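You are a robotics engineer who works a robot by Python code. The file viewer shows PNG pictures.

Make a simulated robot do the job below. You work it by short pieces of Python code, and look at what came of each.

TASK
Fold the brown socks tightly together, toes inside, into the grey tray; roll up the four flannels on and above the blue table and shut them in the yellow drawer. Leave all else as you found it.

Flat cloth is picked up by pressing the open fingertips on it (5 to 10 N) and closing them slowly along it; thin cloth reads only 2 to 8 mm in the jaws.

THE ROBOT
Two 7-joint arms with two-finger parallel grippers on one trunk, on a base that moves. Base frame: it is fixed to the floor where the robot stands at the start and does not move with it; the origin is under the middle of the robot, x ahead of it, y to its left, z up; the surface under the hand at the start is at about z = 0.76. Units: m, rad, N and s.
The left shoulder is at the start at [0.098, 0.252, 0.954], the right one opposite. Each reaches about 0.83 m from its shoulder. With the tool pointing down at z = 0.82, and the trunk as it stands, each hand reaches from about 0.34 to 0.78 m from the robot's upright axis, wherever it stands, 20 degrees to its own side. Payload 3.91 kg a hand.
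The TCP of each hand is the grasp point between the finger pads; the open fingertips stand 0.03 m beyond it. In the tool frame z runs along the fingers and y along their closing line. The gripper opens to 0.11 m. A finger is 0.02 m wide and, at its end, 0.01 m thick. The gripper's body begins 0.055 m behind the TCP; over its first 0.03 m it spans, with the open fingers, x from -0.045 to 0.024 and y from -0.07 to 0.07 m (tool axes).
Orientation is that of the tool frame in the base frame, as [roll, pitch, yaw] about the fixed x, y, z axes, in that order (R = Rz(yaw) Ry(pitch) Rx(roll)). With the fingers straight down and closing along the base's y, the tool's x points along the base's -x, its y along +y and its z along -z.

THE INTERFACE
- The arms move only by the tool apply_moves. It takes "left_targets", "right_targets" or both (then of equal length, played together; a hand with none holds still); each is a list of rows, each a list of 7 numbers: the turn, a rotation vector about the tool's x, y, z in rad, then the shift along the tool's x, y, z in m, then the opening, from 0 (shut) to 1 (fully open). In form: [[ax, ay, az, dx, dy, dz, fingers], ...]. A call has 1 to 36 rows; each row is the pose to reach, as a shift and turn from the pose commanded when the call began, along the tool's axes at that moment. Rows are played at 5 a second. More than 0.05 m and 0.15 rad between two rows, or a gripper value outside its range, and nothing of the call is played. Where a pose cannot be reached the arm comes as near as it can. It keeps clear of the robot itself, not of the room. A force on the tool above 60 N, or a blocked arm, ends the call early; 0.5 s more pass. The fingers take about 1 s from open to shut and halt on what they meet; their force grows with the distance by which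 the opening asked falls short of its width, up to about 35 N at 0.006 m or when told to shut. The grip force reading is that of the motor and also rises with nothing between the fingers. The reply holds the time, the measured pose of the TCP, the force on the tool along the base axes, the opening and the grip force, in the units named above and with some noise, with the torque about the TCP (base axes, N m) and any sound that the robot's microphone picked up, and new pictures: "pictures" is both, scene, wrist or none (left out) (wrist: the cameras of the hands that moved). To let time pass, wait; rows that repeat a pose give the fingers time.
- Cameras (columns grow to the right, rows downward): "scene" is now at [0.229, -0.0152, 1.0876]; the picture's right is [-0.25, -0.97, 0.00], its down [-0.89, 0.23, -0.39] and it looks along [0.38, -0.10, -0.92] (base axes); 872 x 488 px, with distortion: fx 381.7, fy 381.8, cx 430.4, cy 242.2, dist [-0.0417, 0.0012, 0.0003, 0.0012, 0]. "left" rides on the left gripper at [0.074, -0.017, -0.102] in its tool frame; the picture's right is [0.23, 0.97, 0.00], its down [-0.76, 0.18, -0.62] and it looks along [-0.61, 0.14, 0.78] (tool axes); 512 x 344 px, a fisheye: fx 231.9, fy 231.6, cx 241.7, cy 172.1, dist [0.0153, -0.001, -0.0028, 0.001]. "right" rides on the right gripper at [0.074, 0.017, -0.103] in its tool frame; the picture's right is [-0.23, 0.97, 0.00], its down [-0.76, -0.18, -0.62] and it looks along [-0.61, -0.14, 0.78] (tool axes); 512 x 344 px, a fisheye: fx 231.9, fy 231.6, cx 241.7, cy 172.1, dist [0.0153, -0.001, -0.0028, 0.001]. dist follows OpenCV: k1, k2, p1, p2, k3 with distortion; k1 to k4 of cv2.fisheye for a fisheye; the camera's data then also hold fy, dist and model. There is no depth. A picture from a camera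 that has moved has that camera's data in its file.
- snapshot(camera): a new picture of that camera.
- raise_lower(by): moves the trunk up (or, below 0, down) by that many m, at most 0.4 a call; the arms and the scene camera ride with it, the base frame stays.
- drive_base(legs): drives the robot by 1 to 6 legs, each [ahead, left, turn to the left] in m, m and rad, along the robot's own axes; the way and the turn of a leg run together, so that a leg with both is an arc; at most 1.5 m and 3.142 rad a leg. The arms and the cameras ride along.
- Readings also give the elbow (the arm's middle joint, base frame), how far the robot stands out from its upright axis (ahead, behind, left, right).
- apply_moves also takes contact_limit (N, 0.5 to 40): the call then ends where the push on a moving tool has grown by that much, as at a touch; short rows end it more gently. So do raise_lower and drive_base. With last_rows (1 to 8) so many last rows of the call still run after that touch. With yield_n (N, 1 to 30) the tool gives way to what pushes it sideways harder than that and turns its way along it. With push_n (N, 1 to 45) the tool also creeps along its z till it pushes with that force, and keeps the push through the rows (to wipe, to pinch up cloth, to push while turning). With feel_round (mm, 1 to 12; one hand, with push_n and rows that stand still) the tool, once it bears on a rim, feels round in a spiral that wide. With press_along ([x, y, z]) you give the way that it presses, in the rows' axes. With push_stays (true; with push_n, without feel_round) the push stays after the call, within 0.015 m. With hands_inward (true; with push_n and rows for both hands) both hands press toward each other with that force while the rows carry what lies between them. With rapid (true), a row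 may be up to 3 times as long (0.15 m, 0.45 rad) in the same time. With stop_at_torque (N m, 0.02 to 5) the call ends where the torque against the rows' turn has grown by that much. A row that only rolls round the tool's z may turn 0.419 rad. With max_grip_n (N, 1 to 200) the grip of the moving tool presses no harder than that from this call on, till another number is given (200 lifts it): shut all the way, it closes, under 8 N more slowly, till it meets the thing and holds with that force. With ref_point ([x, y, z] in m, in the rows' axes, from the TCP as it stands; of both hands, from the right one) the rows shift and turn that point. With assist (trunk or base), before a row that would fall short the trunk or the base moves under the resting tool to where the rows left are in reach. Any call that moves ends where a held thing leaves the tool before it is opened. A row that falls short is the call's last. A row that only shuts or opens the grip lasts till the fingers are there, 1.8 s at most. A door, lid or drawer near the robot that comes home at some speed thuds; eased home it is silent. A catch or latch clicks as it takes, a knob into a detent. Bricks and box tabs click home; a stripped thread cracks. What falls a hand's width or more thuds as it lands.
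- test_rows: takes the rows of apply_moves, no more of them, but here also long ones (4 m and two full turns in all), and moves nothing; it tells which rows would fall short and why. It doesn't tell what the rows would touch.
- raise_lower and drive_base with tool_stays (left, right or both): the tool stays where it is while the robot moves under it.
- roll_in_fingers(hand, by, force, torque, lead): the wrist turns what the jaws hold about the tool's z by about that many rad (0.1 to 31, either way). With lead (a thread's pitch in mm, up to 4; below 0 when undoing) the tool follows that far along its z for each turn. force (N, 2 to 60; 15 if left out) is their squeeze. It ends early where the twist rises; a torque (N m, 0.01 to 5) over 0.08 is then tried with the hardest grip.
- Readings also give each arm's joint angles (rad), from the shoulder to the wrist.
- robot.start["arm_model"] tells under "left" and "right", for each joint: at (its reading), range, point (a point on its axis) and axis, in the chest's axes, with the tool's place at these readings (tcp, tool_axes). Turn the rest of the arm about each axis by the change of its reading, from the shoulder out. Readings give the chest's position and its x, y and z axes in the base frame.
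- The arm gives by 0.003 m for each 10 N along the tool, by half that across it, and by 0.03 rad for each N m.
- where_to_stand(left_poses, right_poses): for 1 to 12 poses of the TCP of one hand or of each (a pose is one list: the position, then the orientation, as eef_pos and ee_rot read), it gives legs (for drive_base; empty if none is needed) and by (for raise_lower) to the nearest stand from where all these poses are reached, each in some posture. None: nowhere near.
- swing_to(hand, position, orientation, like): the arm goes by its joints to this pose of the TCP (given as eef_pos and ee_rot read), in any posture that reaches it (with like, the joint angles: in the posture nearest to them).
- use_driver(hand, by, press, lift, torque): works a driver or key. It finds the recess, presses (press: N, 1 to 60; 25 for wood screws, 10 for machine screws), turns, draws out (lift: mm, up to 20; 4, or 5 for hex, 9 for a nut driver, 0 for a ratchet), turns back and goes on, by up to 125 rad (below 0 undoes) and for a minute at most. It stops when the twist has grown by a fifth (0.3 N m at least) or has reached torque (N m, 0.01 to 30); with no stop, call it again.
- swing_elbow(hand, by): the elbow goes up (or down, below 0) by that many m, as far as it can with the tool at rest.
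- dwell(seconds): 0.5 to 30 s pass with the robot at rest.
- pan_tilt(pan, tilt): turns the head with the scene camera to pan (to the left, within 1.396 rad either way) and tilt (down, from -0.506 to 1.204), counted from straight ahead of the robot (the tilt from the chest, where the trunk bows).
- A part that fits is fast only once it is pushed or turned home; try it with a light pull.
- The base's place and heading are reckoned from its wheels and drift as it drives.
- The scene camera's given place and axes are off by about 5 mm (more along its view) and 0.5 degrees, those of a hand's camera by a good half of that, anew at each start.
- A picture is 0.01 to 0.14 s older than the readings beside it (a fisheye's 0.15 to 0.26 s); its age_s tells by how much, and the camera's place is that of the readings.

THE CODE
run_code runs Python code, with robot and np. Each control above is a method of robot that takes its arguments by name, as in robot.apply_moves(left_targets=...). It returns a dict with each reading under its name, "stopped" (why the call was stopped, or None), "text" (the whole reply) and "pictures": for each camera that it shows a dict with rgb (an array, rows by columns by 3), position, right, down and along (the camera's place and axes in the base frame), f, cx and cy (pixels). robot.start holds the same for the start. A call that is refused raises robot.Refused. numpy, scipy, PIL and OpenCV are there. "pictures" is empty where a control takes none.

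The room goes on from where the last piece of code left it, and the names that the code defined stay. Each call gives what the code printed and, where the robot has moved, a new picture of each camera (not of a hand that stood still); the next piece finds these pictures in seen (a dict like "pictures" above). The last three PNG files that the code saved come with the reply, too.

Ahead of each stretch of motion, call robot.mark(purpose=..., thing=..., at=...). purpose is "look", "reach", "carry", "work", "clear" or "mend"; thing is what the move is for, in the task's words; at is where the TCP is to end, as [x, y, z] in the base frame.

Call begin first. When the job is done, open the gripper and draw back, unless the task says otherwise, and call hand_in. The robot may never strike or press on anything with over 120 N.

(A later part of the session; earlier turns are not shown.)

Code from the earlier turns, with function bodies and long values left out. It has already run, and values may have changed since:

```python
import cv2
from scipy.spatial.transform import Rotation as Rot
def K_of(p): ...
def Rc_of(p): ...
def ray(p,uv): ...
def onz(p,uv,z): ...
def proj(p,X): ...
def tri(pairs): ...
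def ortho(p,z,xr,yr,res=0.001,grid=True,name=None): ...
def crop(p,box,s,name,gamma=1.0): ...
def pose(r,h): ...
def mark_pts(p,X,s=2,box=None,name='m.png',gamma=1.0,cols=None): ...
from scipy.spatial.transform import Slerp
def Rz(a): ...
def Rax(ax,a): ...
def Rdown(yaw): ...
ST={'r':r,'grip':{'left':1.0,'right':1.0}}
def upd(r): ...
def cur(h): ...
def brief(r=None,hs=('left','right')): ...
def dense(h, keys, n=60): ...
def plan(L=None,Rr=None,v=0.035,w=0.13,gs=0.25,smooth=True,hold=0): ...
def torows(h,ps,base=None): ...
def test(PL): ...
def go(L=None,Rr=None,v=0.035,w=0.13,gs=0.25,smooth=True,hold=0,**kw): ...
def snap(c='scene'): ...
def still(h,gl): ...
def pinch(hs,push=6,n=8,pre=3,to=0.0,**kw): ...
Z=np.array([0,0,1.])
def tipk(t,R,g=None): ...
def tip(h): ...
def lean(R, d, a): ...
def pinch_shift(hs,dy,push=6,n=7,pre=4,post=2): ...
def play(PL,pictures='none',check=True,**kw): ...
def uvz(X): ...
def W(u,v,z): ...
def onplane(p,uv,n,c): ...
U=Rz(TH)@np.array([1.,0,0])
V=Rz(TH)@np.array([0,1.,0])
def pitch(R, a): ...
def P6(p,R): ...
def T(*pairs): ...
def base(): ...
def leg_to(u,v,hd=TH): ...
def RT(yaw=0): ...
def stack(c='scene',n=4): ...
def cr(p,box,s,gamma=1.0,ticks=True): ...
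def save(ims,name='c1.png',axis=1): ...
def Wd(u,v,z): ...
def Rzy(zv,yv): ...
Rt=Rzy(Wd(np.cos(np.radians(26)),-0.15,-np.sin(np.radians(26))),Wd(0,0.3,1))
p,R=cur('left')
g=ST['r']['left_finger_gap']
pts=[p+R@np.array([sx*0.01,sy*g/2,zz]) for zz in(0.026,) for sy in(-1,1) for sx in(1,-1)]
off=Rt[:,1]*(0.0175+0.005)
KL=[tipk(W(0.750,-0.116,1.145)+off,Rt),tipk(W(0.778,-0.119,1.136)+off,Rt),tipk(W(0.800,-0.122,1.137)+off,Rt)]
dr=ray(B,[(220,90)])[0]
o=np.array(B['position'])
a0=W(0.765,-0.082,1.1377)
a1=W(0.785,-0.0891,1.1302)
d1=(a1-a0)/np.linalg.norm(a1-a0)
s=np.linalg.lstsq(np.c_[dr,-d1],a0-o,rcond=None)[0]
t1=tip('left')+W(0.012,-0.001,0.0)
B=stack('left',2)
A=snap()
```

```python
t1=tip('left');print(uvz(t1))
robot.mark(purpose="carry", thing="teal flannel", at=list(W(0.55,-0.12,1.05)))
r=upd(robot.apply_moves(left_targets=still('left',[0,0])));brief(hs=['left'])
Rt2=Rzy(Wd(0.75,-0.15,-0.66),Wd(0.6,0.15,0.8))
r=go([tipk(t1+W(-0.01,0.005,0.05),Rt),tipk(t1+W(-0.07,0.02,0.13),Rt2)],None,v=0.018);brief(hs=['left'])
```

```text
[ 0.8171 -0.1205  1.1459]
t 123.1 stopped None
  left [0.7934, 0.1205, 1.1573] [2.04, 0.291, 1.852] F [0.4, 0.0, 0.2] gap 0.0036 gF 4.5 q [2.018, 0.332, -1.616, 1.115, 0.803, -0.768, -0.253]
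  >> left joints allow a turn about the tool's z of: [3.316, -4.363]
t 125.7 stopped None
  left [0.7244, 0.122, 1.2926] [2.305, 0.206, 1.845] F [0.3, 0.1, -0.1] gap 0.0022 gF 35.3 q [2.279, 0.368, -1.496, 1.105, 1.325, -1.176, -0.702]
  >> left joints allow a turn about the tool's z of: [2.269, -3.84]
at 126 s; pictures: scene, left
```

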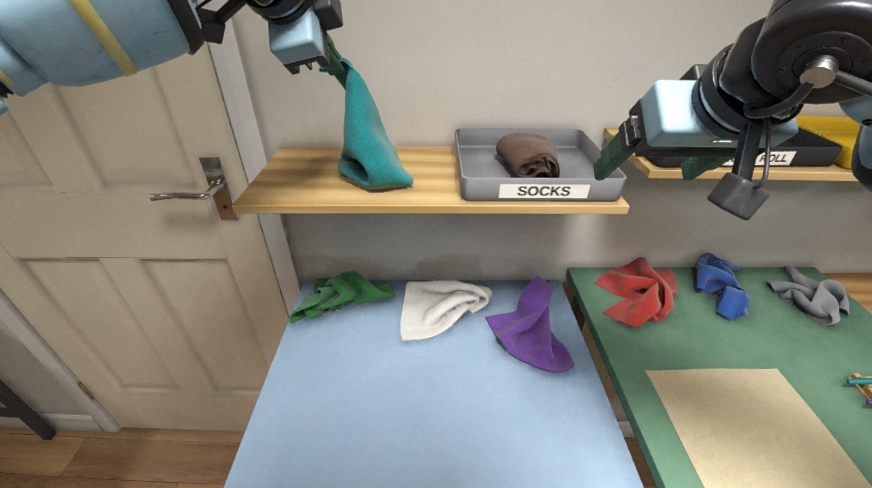

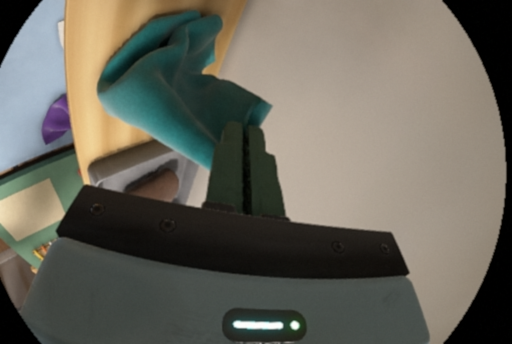

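```python
Rt3=Rzy(Wd(0.62,-0.30,-0.72),Wd(0.8,0.1,0.6))
r=go([tipk(W(0.66,-0.10,1.33),Rt2),tipk(W(0.54,-0.11,1.31),Rt3),tipk(W(0.52,-0.13,1.25),Rt3)],None,v=0.025,hold=3);brief(hs=['left'])
```

```text
t 130.1 stopped None
  left [0.5173, 0.03, 1.2684] [2.433, 0.304, 1.752] F [0.1, 0.0, -0.2] gap 0.0022 gF 35.4 q [2.375, 0.71, -1.426, 2.009, 1.477, -1.34, -0.188]
  >> left joints allow a turn about the tool's z of: [2.793, -3.142]
at 130 s; pictures: scene, left
```

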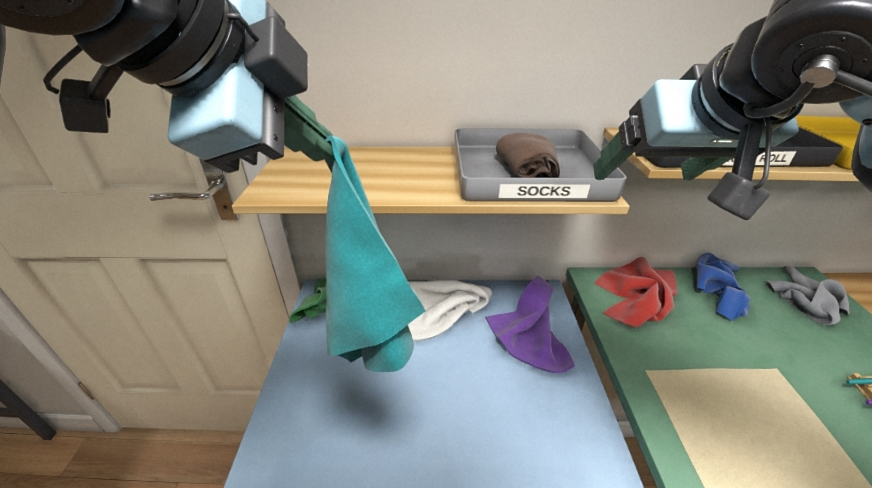

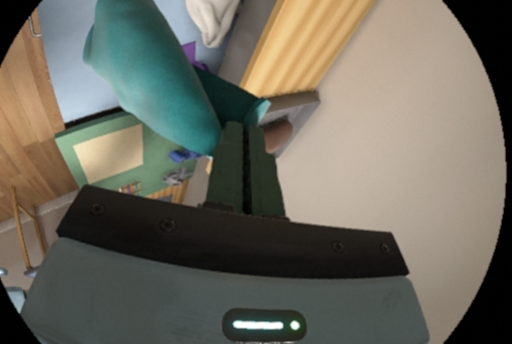

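```python
A1=stack('scene',3);B1=stack('left',2)
save([cr(A1,(300,120,440,385),4.5,0.8),cr(B1,(70,0,300,190),3.5,0.6)])
for uu in(0.46,0.5,0.54,0.58):
    X=onplane(A1,[(424,311)],U,uu)[0];print(uvz(X),np.linalg.norm(X-tip('left')),proj(B1,X))
```

```text
[ 0.46   -0.2207  1.1133] 0.17402589431699084 [[109.0359 117.1234]]
[ 0.5    -0.2197  1.0723] 0.1994777961991206 [[131.8701  87.4645]]
[ 0.54   -0.2188  1.0313] 0.23633535813765497 [[150.9488  65.1482]]
[ 0.58   -0.2179  0.9904] 0.2801321882283709 [[166.6381  48.2266]]
at 133 s; pictures: c1.png
```

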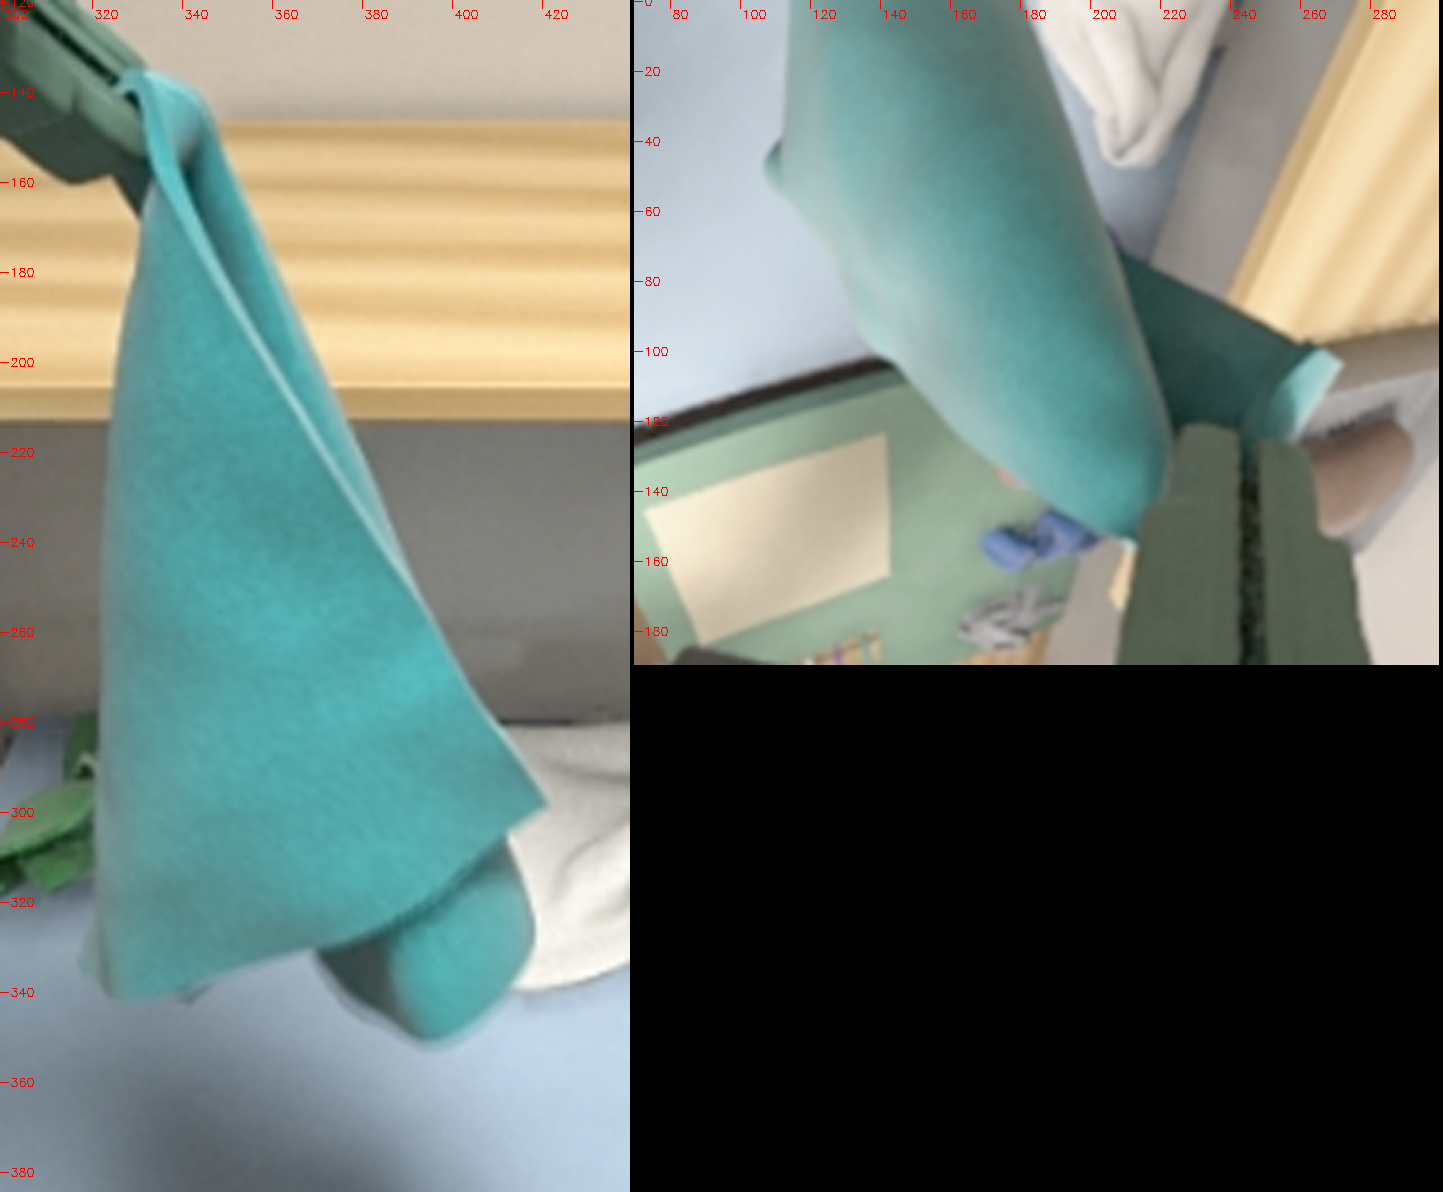

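```python
Rs=Rzy(Wd(0.15,1,-0.2),U);print(Rs.T@Z)
mid=Slerp([0,1],Rot.from_matrix([cur('right')[1],Rs]))(0.5).as_matrix()
KR=[tipk(W(0.54,-0.40,1.13),mid,0.6),tipk(W(0.495,-0.31,1.08),Rs,0.5)]
robot.mark(purpose="reach", thing="second corner of the teal flannel", at=list(W(0.51,-0.22,1.08)))
r=go(None,KR,v=0.03,w=0.13);brief(hs=['right'])
A=snap();B=snap('right');save([cr(A,(300,120,480,385),3.5,0.8),cr(B,(120,60,380,260),3.5,0.6)])
```

```text
[ 0.9806  0.0285 -0.194 ]
t 137.7 stopped None
  right [0.569, -0.1759, 1.0856] [2.991, -1.375, 1.864] F [-1.6, -0.5, 0.5] gap 0.0554 gF 0.1 q [1.281, 0.946, -0.99, 1.953, -0.895, 0.644, -1.033]
  >> right joints allow a turn about the tool's z of: [5.411, -2.094]
at 138 s; pictures: scene, right, c1.png
```

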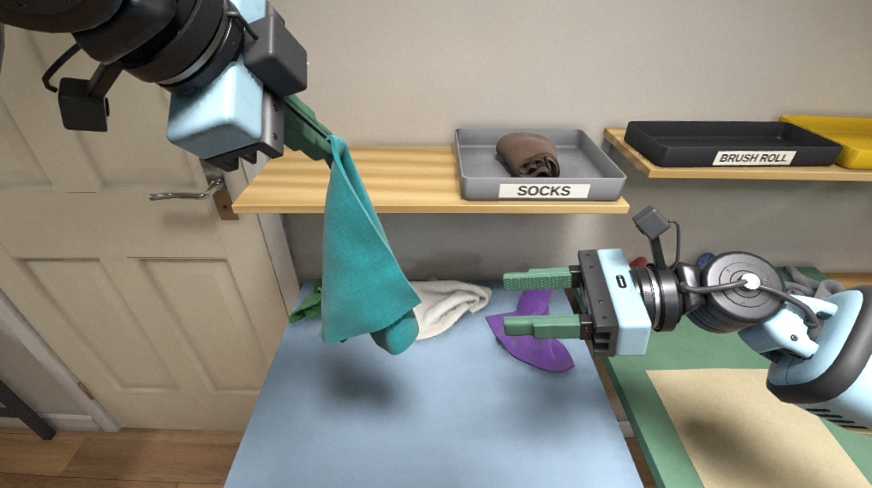

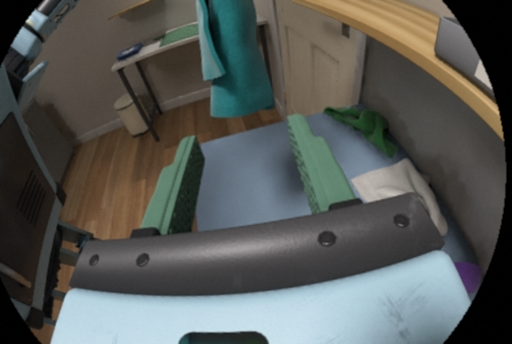

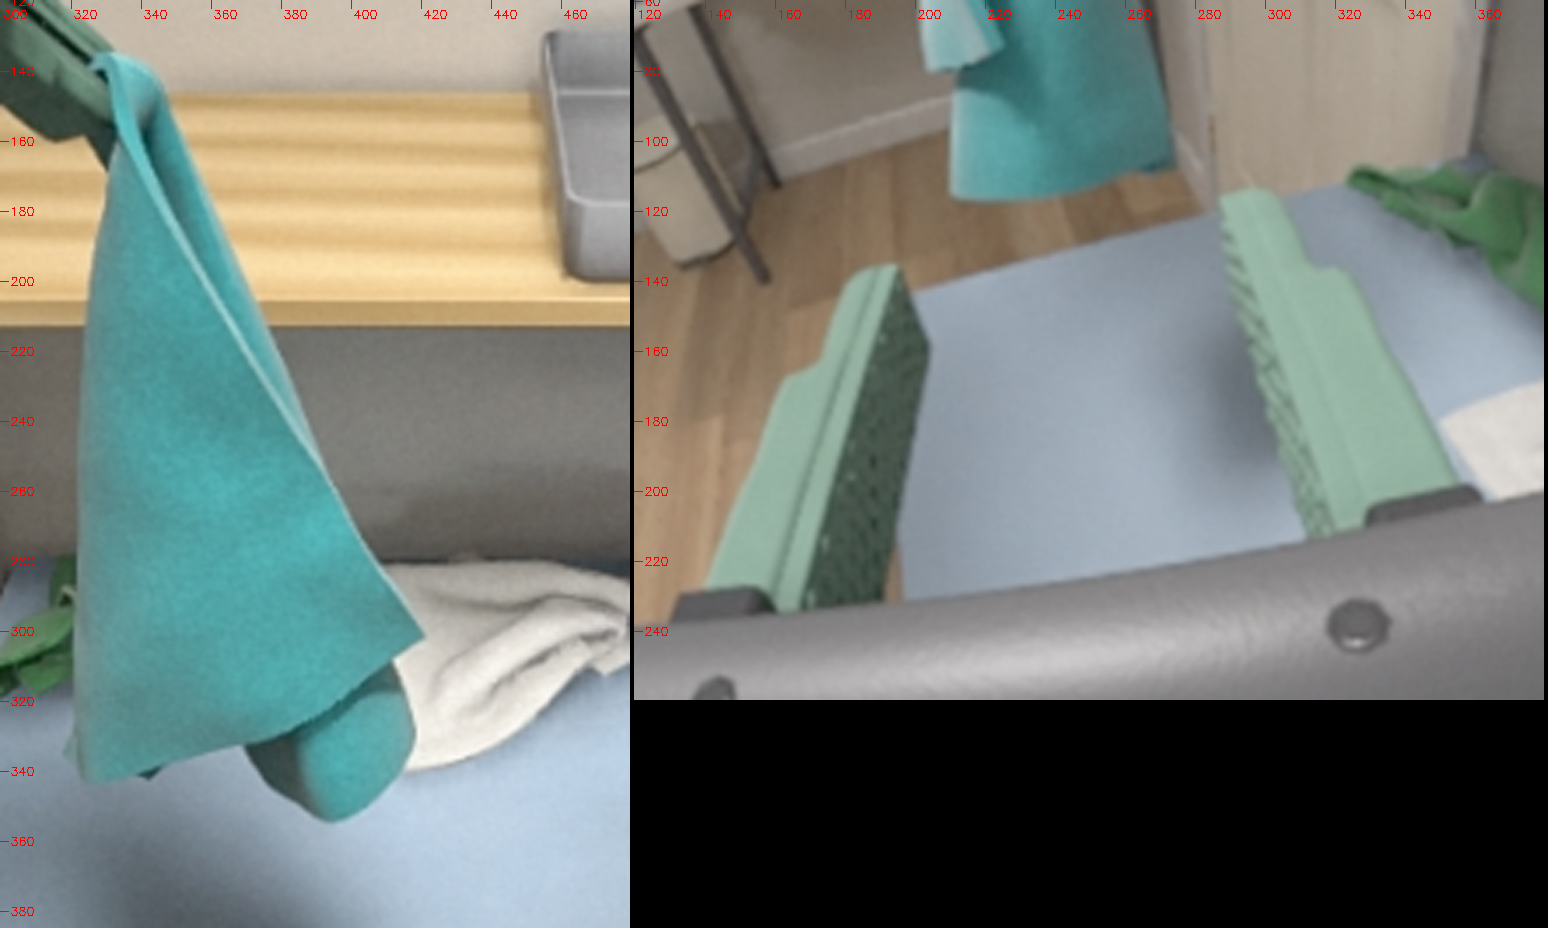

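```python
print(T((A,(421,301)),(B,(225,74))))
Bs=[snap('right') for _ in range(4)]
save([cr(b,(180,0,290,125),3,0.6) for b in Bs]);print([b['age_s'] for b in Bs])
X=tri([(A,(421,301)),(B,(225,74))])[0];print(np.linalg.norm(X-tip('left')),uvz(tip('left')))
print('edge pt',uvz(onplane(A,[(400,264),(380,238)],U,X@U)))
```

```text
(array([ 0.4999, -0.2167,  1.0871]), [array([0.1, 0.5]), array([ 0.3, -0.5])])
[0.182, 0.182, 0.182, 0.182]
0.1852468139309661 [ 0.5197 -0.1304  1.2498]
edge pt [[ 0.4999 -0.1955  1.1409]
 [ 0.4999 -0.1772  1.1738]]
at 138 s; pictures: c1.png
```

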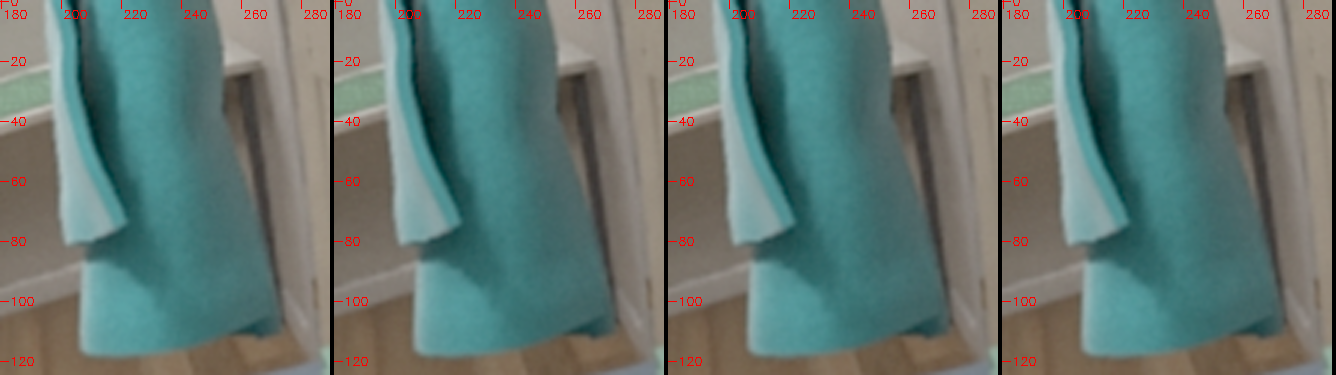

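```python
Rs=Rzy(Wd(-0.03,0.93,-0.36),U);tg=W(0.487,-0.189,1.099)
r=go(None,[tipk(tg-Rs[:,2]*0.05,Rs,0.33),tipk(tg,Rs,0.33)],v=0.016,w=0.08,gs=0.08);brief(hs=['right'])
A=snap();B=snap('right');save([cr(A,(330,200,500,385),4,0.8),cr(B,(160,30,330,215),4,0.6)])
```

```text
t 140.6 stopped None
  right [0.5279, -0.061, 1.1077] [-3.126, -1.205, 1.883] F [-1.0, -0.3, 0.4] gap 0.0375 gF 0.0 q [1.597, 0.625, -1.216, 1.829, -1.114, 0.742, -0.703]
  >> right joints allow a turn about the tool's z of: [5.236, -2.443]
at 141 s; pictures: scene, right, c1.png
```

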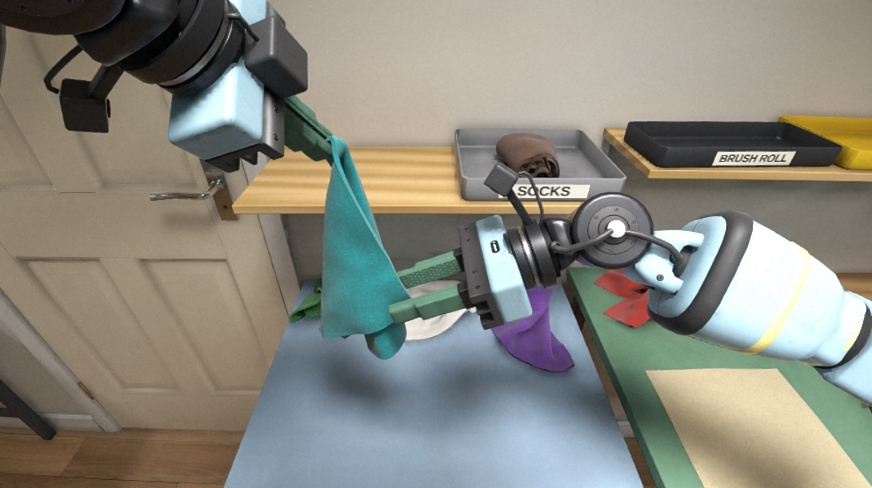

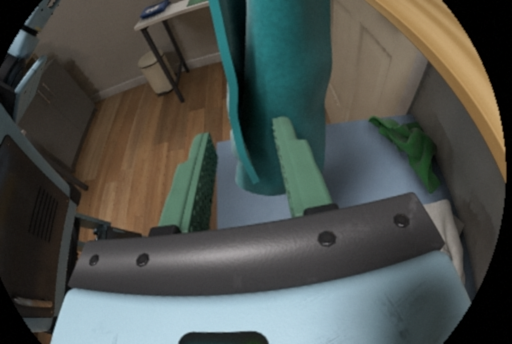

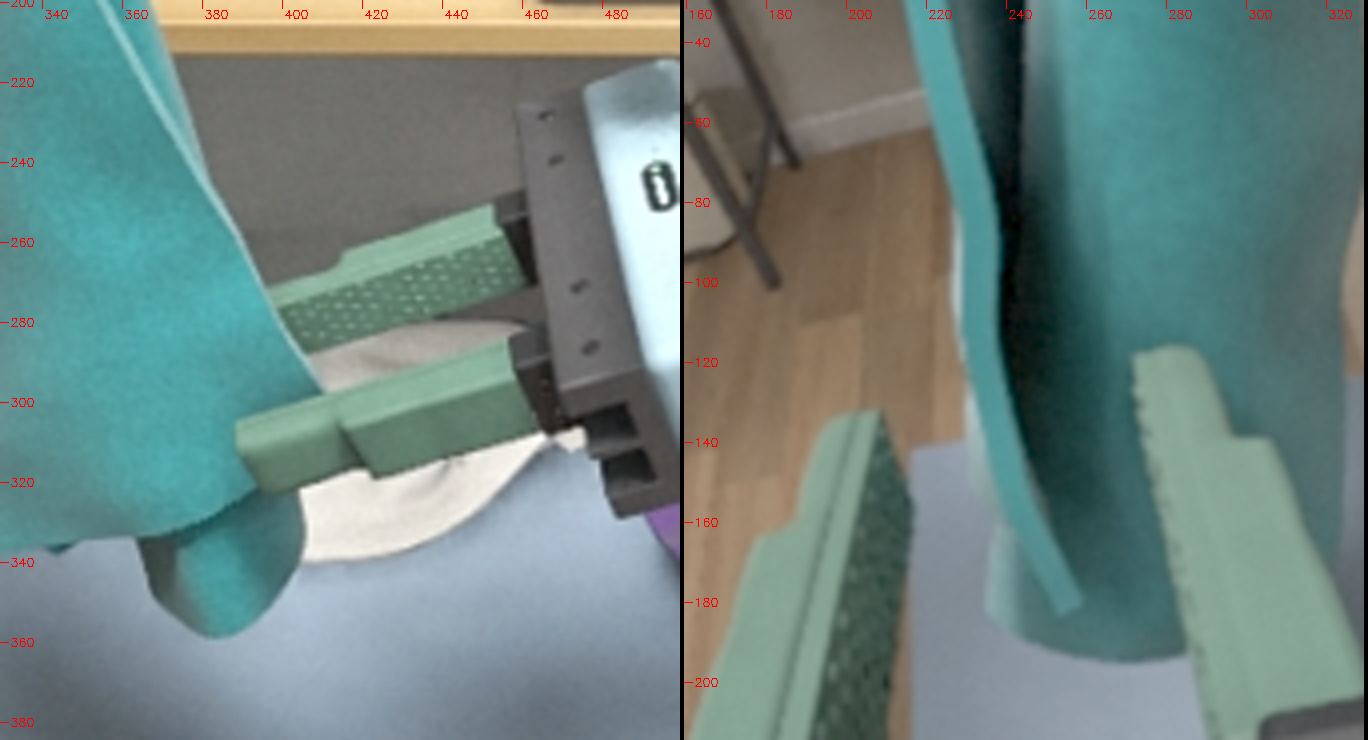

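```python
r=go(None,[tipk(tip('right')+Rs[:,2]*0.004,Rs,0)],gs=0.08,hold=4);brief(hs=['right'])
print(np.linalg.norm(tip('left')-tip('right')))
VC=-0.228
def RH(h,ln=0,out=None):
    # closing line along u, camera to the left; ln>0 leans the hand away from the robot; out leans it to its own side
    if out is None: out={'left':6,'right':13}[h]
    return Rax(V,ln)@Rax(U,-out if h=='left' else out)@RT(-90)
def mixR(Ra,Rb,s): return Slerp([0,1],Rot.from_matrix([Ra,Rb]))(s).as_matrix()
tl,tr=tip('left'),tip('right');c0=(tl+tr)/2;d0=(tl-tr)/np.linalg.norm(tl-tr);c1=W(0.47,VC,1.17)
KL=[];KR=[]
for s in(0.33,0.66,1.0):
    dd=(1-s)*d0+s*V;dd/=np.linalg.norm(dd);c=(1-s)*c0+s*c1;half=0.080
    KL.append(tipk(c+dd*half,mixR(cur('left')[1],RH('left',-15),s)));KR.append(tipk(c-dd*half,mixR(cur('right')[1],RH('right',-15),s)))
PLn=plan(KL,KR,v=0.025,w=0.1);t=test(PLn);print(uvz(KL[-1][1][:,2]),uvz(KR[-1][1][:,2]))
```

```text
t 149.6 stopped None
  right [0.527, -0.0581, 1.1068] [-3.112, -1.204, 1.868] F [-1.1, -0.4, 0.4] gap 0.0034 gF 7.4 q [1.597, 0.618, -1.22, 1.824, -1.117, 0.74, -0.698]
  >> right joints allow a turn about the tool's z of: [5.236, -2.443]
0.1652784811775865
test(12 rows): every row is in reach
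[ 0.2574 -0.1045 -0.9606] [ 0.2522  0.225  -0.9412]
at 150 s; pictures: scene, right
```

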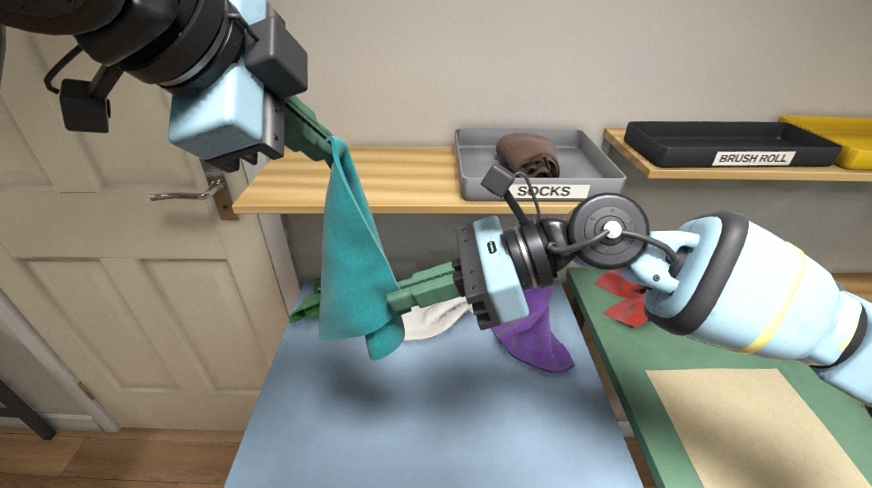

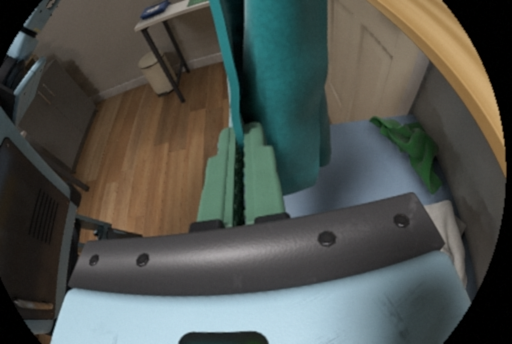

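```python
robot.mark(purpose="carry", thing="teal flannel", at=list(W(0.47,VC,1.04)))
r=play(PLn);brief()
r=upd(robot.raise_lower(by=-0.15));brief();print(r['chest position'],uvz(tip('left')),uvz(tip('right')))
```

```text
t 152.5 stopped None
  left [0.4861, -0.0029, 1.1938] [2.874, 0.103, 1.842] F [0.1, -0.1, -0.3] gap 0.0022 gF 34.5 q [2.321, 0.532, -1.487, 1.899, 1.752, -1.573, -0.188]
  right [0.5351, -0.1643, 1.195] [2.881, -0.215, 1.927] F [-0.5, -0.2, -0.4] gap 0.0034 gF 7.3 q [2.293, 0.609, -1.461, 1.93, -1.363, 1.485, -0.234]
  >> left joints allow a turn about the tool's z of: [2.793, -3.491]
  >> right joints allow a turn about the tool's z of: [3.316, -2.793]
t 154.9 stopped None
  left [0.4862, -0.0039, 1.0454] [2.88, 0.105, 1.841] F [0.0, -0.3, -0.5] gap 0.0022 gF 34.6 q [2.208, 0.436, -1.023, 1.998, 1.592, -1.958, -0.054]
  right [0.5349, -0.1642, 1.0454] [2.874, -0.216, 1.93] F [-0.9, -0.1, -0.4] gap 0.0034 gF 7.5 q [2.215, 0.534, -1.037, 2.042, -1.508, 1.808, -0.096]
[0.1438, -0.1934, 1.0535] [ 0.4705 -0.1487  1.0204] [ 0.47   -0.3076  1.0209]
at 155 s; pictures: scene, right, left
```

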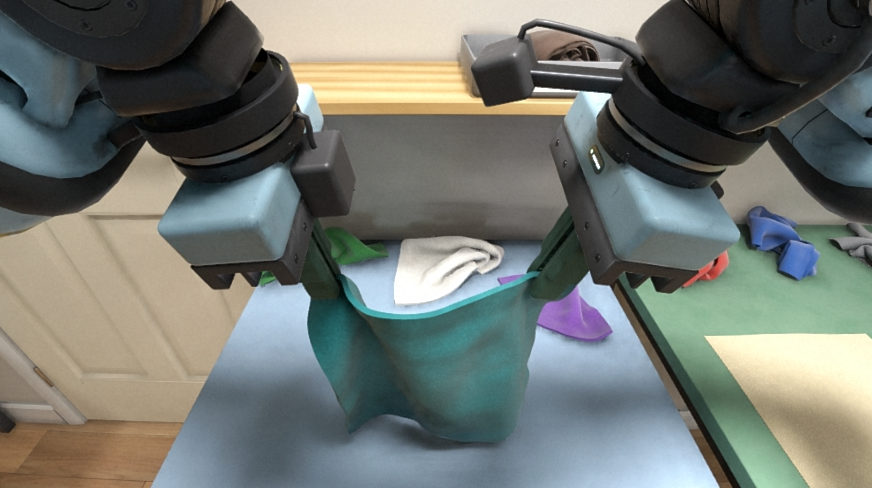

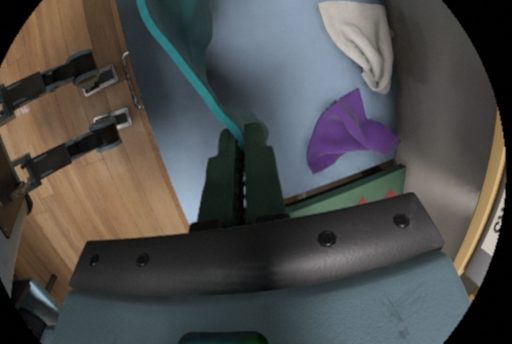

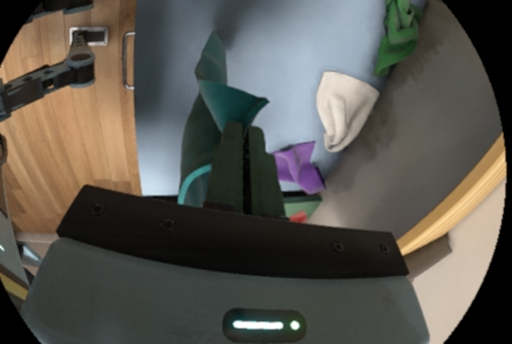

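```python
def both(seq,vc=None,half=0.08,outs=(None,None)):
    # seq rows: (u,z,lean,grip[,half])
    vc=VC if vc is None else vc;KL=[];KR=[]
    for s in seq:
        hf=s[4] if len(s)>4 else half
        KL.append(tipk(W(s[0],vc+hf,s[1]),RH('left',s[2],outs[0]),s[3]));KR.append(tipk(W(s[0],vc-hf,s[1]),RH('right',s[2],outs[1]),s[3]))
    return KL,KR
KL,KR=both([(0.425,1.012,-8,0,0.088),(0.445,0.975,-8,0,0.089),(0.51,0.915,-10,0,0.089),(0.58,0.862,-12,0,0.089),(0.635,0.83,-14,0,0.089)])
robot.mark(purpose="work", thing="teal flannel", at=list(KR[-1][0]))
r=go(KL,KR,v=0.018,w=0.1);brief()
```

```text
t 159.4 stopped None
  left [0.6416, 0.055, 0.8551] [2.892, 0.096, 1.845] F [-0.2, -0.2, -0.1] gap 0.0022 gF 34.6 q [2.047, 0.435, -1.429, 1.522, 1.299, -1.456, -0.506]
  right [0.6955, -0.1252, 0.8535] [2.897, -0.217, 1.923] F [-0.7, -0.2, -0.3] gap 0.0034 gF 7.7 q [1.977, 0.492, -1.342, 1.548, -1.815, 1.396, -0.571]
  >> left joints allow a turn about the tool's z of: [2.443, -3.84]
  >> right joints allow a turn about the tool's z of: [3.665, -2.443]
at 159 s; pictures: scene, right, left
```

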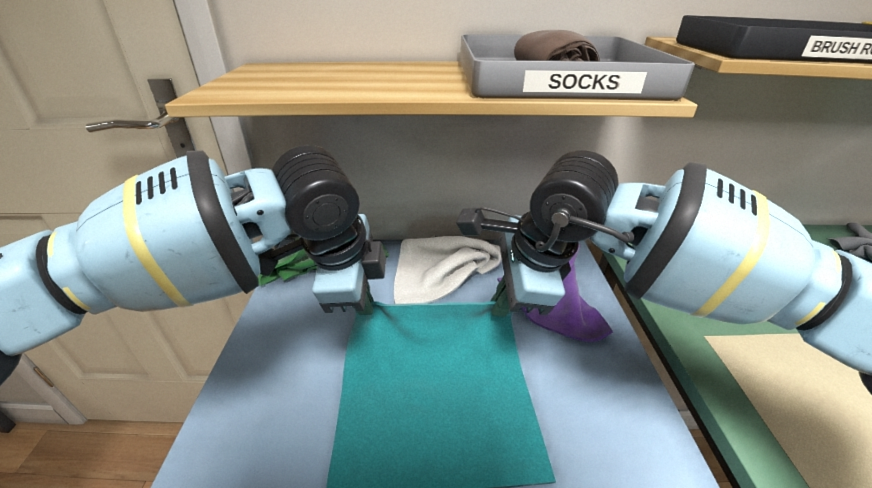

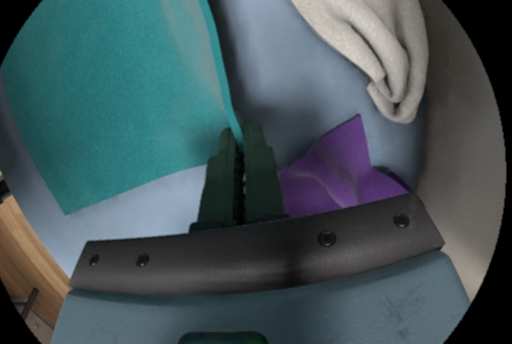

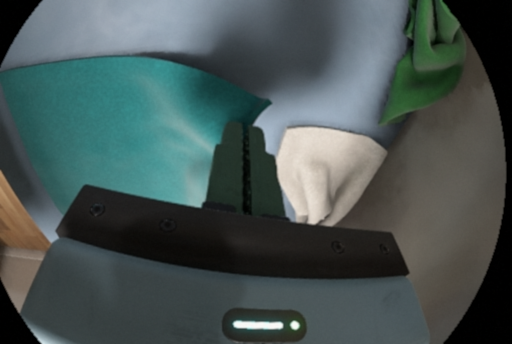

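```python
def orthoT(p,z,ur=(0.34,0.72),vr=(-0.46,0.0),res=0.0006,gamma=0.8,step=0.05):
    us=np.arange(ur[1],ur[0],-res);vs=np.arange(vr[1],vr[0],-res);Vg,Ug=np.meshgrid(vs,us)
    X=Ug.reshape(-1,1)*U+Vg.reshape(-1,1)*V+Z*z
    uv=np.nan_to_num(proj(p,X).reshape(*Ug.shape,2),nan=-100).astype(np.float32)
    im=cv2.remap(np.ascontiguousarray(p['rgb']),uv[...,0],uv[...,1],cv2.INTER_CUBIC);im=(255*(im/255.)**gamma).astype(np.uint8);ov=im.copy()
    uu=np.arange(np.ceil(ur[0]/step)*step,ur[1],step);vv=np.arange(np.ceil(vr[0]/step)*step,vr[1],step)
    for x in uu: r_=int(round((ur[1]-x)/res));cv2.line(ov,(0,r_),(im.shape[1],r_),(255,255,0),1)
    for y in vv: c_=int(round((vr[1]-y)/res));cv2.line(ov,(c_,0),(c_,im.shape[0]),(255,255,0),1)
    im=cv2.addWeighted(ov,0.3,im,0.7,0)
    for x in uu: cv2.putText(im,'%.2f'%x,(2,int(round((ur[1]-x)/res))-2),0,0.4,(255,0,0),1)
    for y in vv: cv2.putText(im,'%.2f'%y,(int(round((vr[1]-y)/res))+1,12),0,0.4,(255,0,0),1)
    return im
BL,BR=seen['left'],seen['right']
r=upd(robot.pan_tilt(pan=0.0,tilt=0.88));A=r['pictures']['scene']
print('R cam near-right corner',uvz(onz(BR,[(66,215)],0.766)))
print('knees L cam',[uvz(onz(BL,[(88,70)],z)).round(3).tolist() for z in(0.1,0.4)])
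save([orthoT(A,0.772,res=0.0008),orthoT(BL,0.766,res=0.0008)])
```

```text
R cam near-right corner [[ 0.4305 -0.3599  0.766 ]]
knees L cam [[[0.263, -0.379, 0.1]], [[0.379, -0.262, 0.4]]]
at 161 s; pictures: scene, c1.png
```

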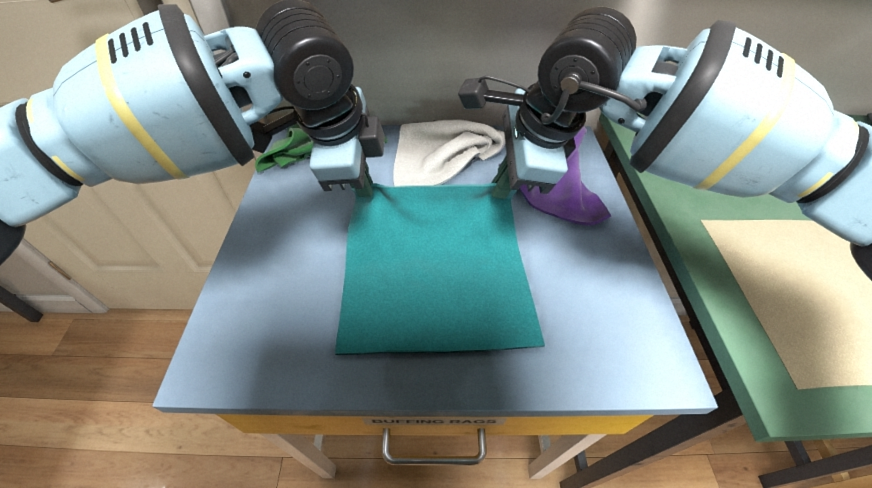

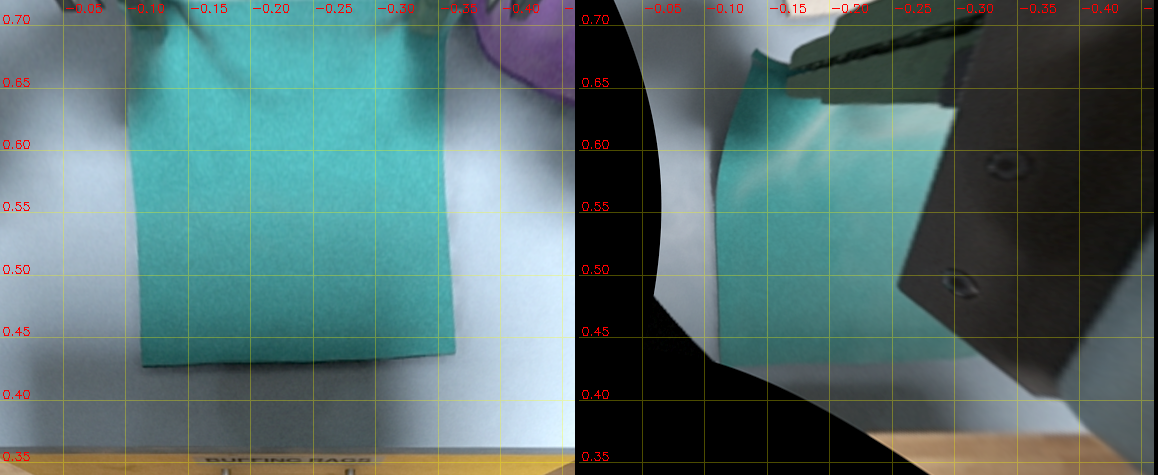

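```python
KL,KR=both([(0.625,0.815,-25,0),(0.60,0.803,-38,0),(0.572,0.783,-46,0)],half=0.089)
robot.mark(purpose="work", thing="teal flannel", at=list(KR[-1][0]))
r=go(KL,KR,v=0.015,w=0.08);brief()
def views(boxL=(120,0,380,200),boxR=(120,0,380,200),boxS=(290,130,580,380),name='c1.png'):
    global A,BL,BR
    A=snap();BL=snap('left');BR=snap('right')
    save([cr(BL,boxL,2.2,0.6),cr(A,boxS,2.0,0.75),cr(BR,boxR,2.2,0.6)],name)
views()
```

```text
t 163.5 stopped None
  left [0.5683, 0.0309, 0.801] [2.336, 0.075, 1.792] F [0.3, -0.2, -0.1] gap 0.0022 gF 35.0 q [1.878, 0.6, -1.63, 2.122, 0.454, -1.396, 0.024]
  right [0.623, -0.1472, 0.8005] [2.321, -0.162, 2.033] F [-1.2, 0.2, -0.4] gap 0.0034 gF 7.2 q [1.742, 0.691, -1.491, 2.149, -2.714, 1.26, -0.103]
  >> left joints allow a turn about the tool's z of: [3.84, -4.363]
  >> right joints allow a turn about the tool's z of: [3.665, -3.84]
at 163 s; pictures: scene, right, left, c1.png
```

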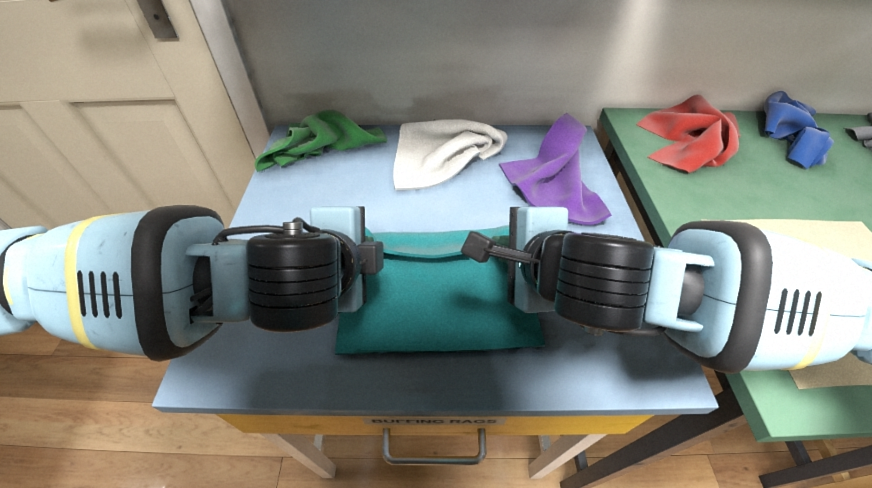

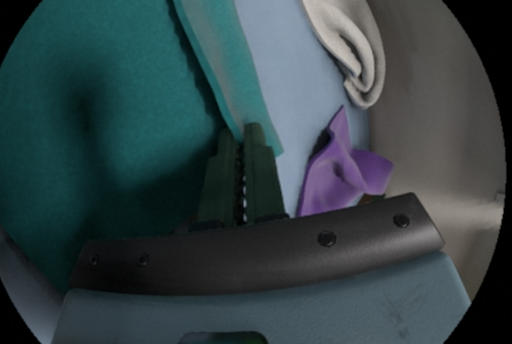

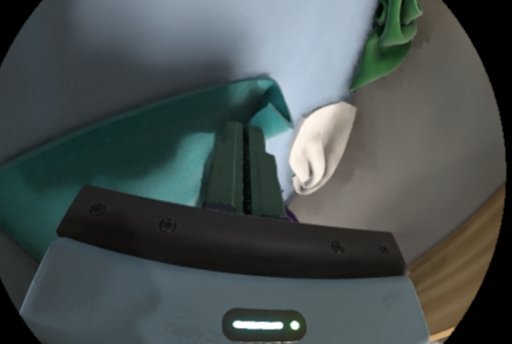

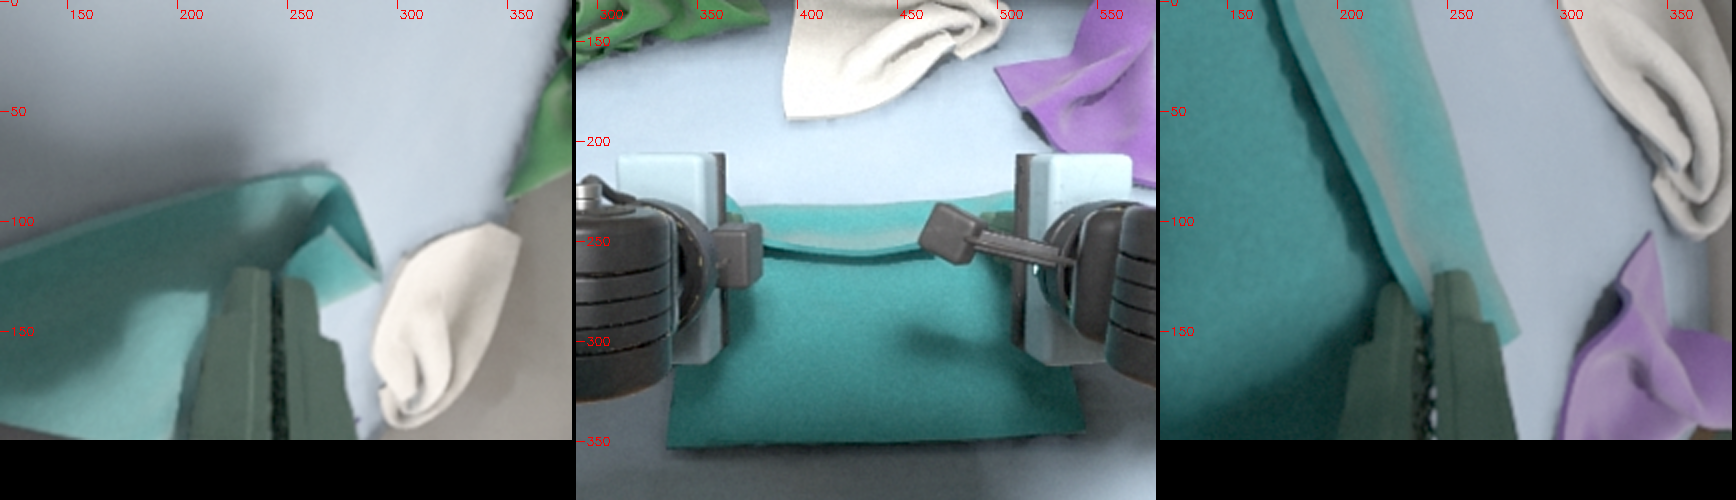

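```python
KL,KR=both([(0.562,0.780,-46,0),(0.560,0.785,-46,0.14),(0.540,0.803,-44,0.2),(0.555,0.835,-25,0.35,0.085),(0.60,0.835,0,0.4,0.08)],half=0.089)
robot.mark(purpose="clear", thing="teal flannel", at=list(KR[-1][0]))
r=go(KL,KR,v=0.016,w=0.12,gs=0.07);brief()
views()
```

```text
t 166.7 stopped None
  left [0.617, 0.0371, 0.8602] [3.14, 0.101, 1.864] F [0.0, -0.4, 0.0] gap 0.0451 gF 0.0 q [2.051, 0.377, -1.393, 1.419, 1.504, -1.607, -0.543]
  right [0.666, -0.1236, 0.8609] [-3.138, -0.227, 1.869] F [-0.2, -0.1, -0.1] gap 0.0426 gF 0.1 q [1.977, 0.431, -1.292, 1.456, -1.628, 1.566, -0.576]
  >> left joints allow a turn about the tool's z of: [2.443, -3.491]
  >> right joints allow a turn about the tool's z of: [3.491, -2.443]
at 167 s; pictures: scene, right, left, c1.png
```

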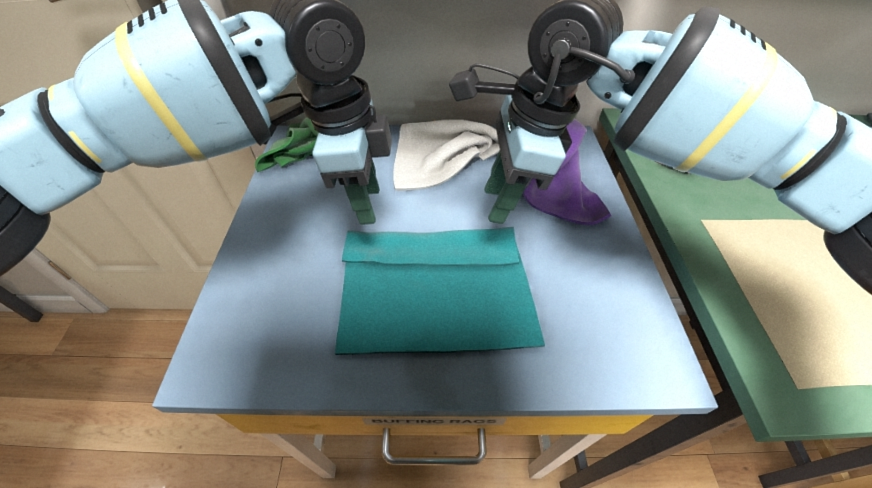

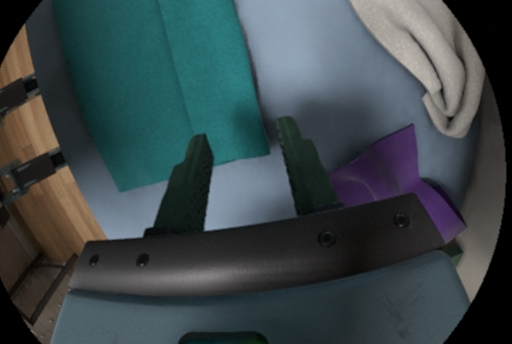

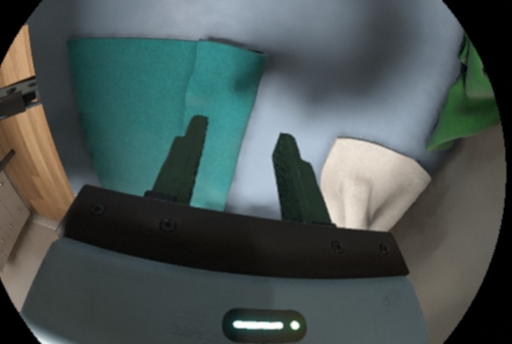

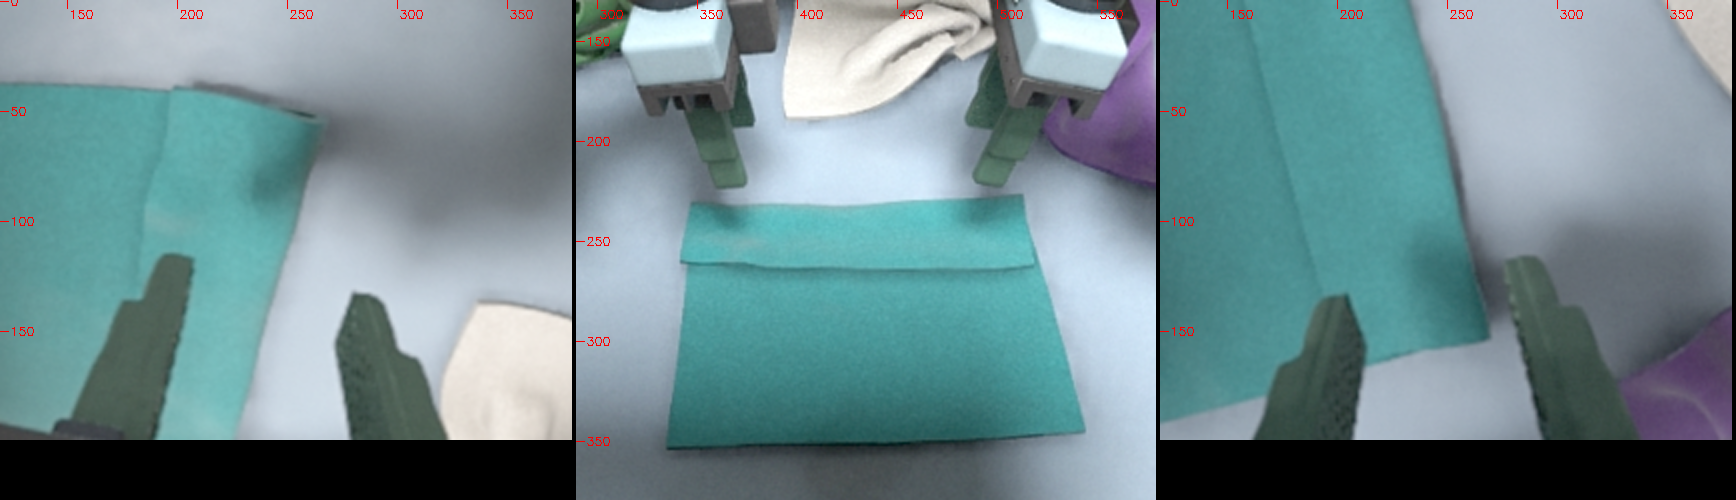

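```python
def orth3(zh=0.770,ur=(0.41,0.66),vr=(-0.40,-0.06),res=0.0006,name='o1.png'):
    save([orthoT(BL,zh,ur,vr,res,0.6,0.02),orthoT(A,zh+0.006,ur,vr,res,0.7,0.02),orthoT(BR,zh,ur,vr,res,0.6,0.02)],name)
orth3()
print('L edge',uvz(onz(BL,[(198,41),(186,95)],0.770)).round(4).tolist(),'fold',uvz(onz(BL,[(266,55),(252,105)],0.767)).round(4).tolist())
print('R edge',uvz(onz(BR,[(163,15),(192,130)],0.770)).round(4).tolist(),'fold',uvz(onz(BR,[(240,20),(259,105),(269,153)],0.767)).round(4).tolist())
```

```text
L edge [[0.5554, -0.1059, 0.77], [0.5514, -0.1562, 0.77]] fold [[0.6107, -0.1067, 0.767], [0.6112, -0.1551, 0.767]]
R edge [[0.5499, -0.1945, 0.77], [0.548, -0.3077, 0.77]] fold [[0.6147, -0.2193, 0.767], [0.6145, -0.2986, 0.767], [0.6149, -0.3466, 0.767]]
at 167 s; pictures: o1.png
```

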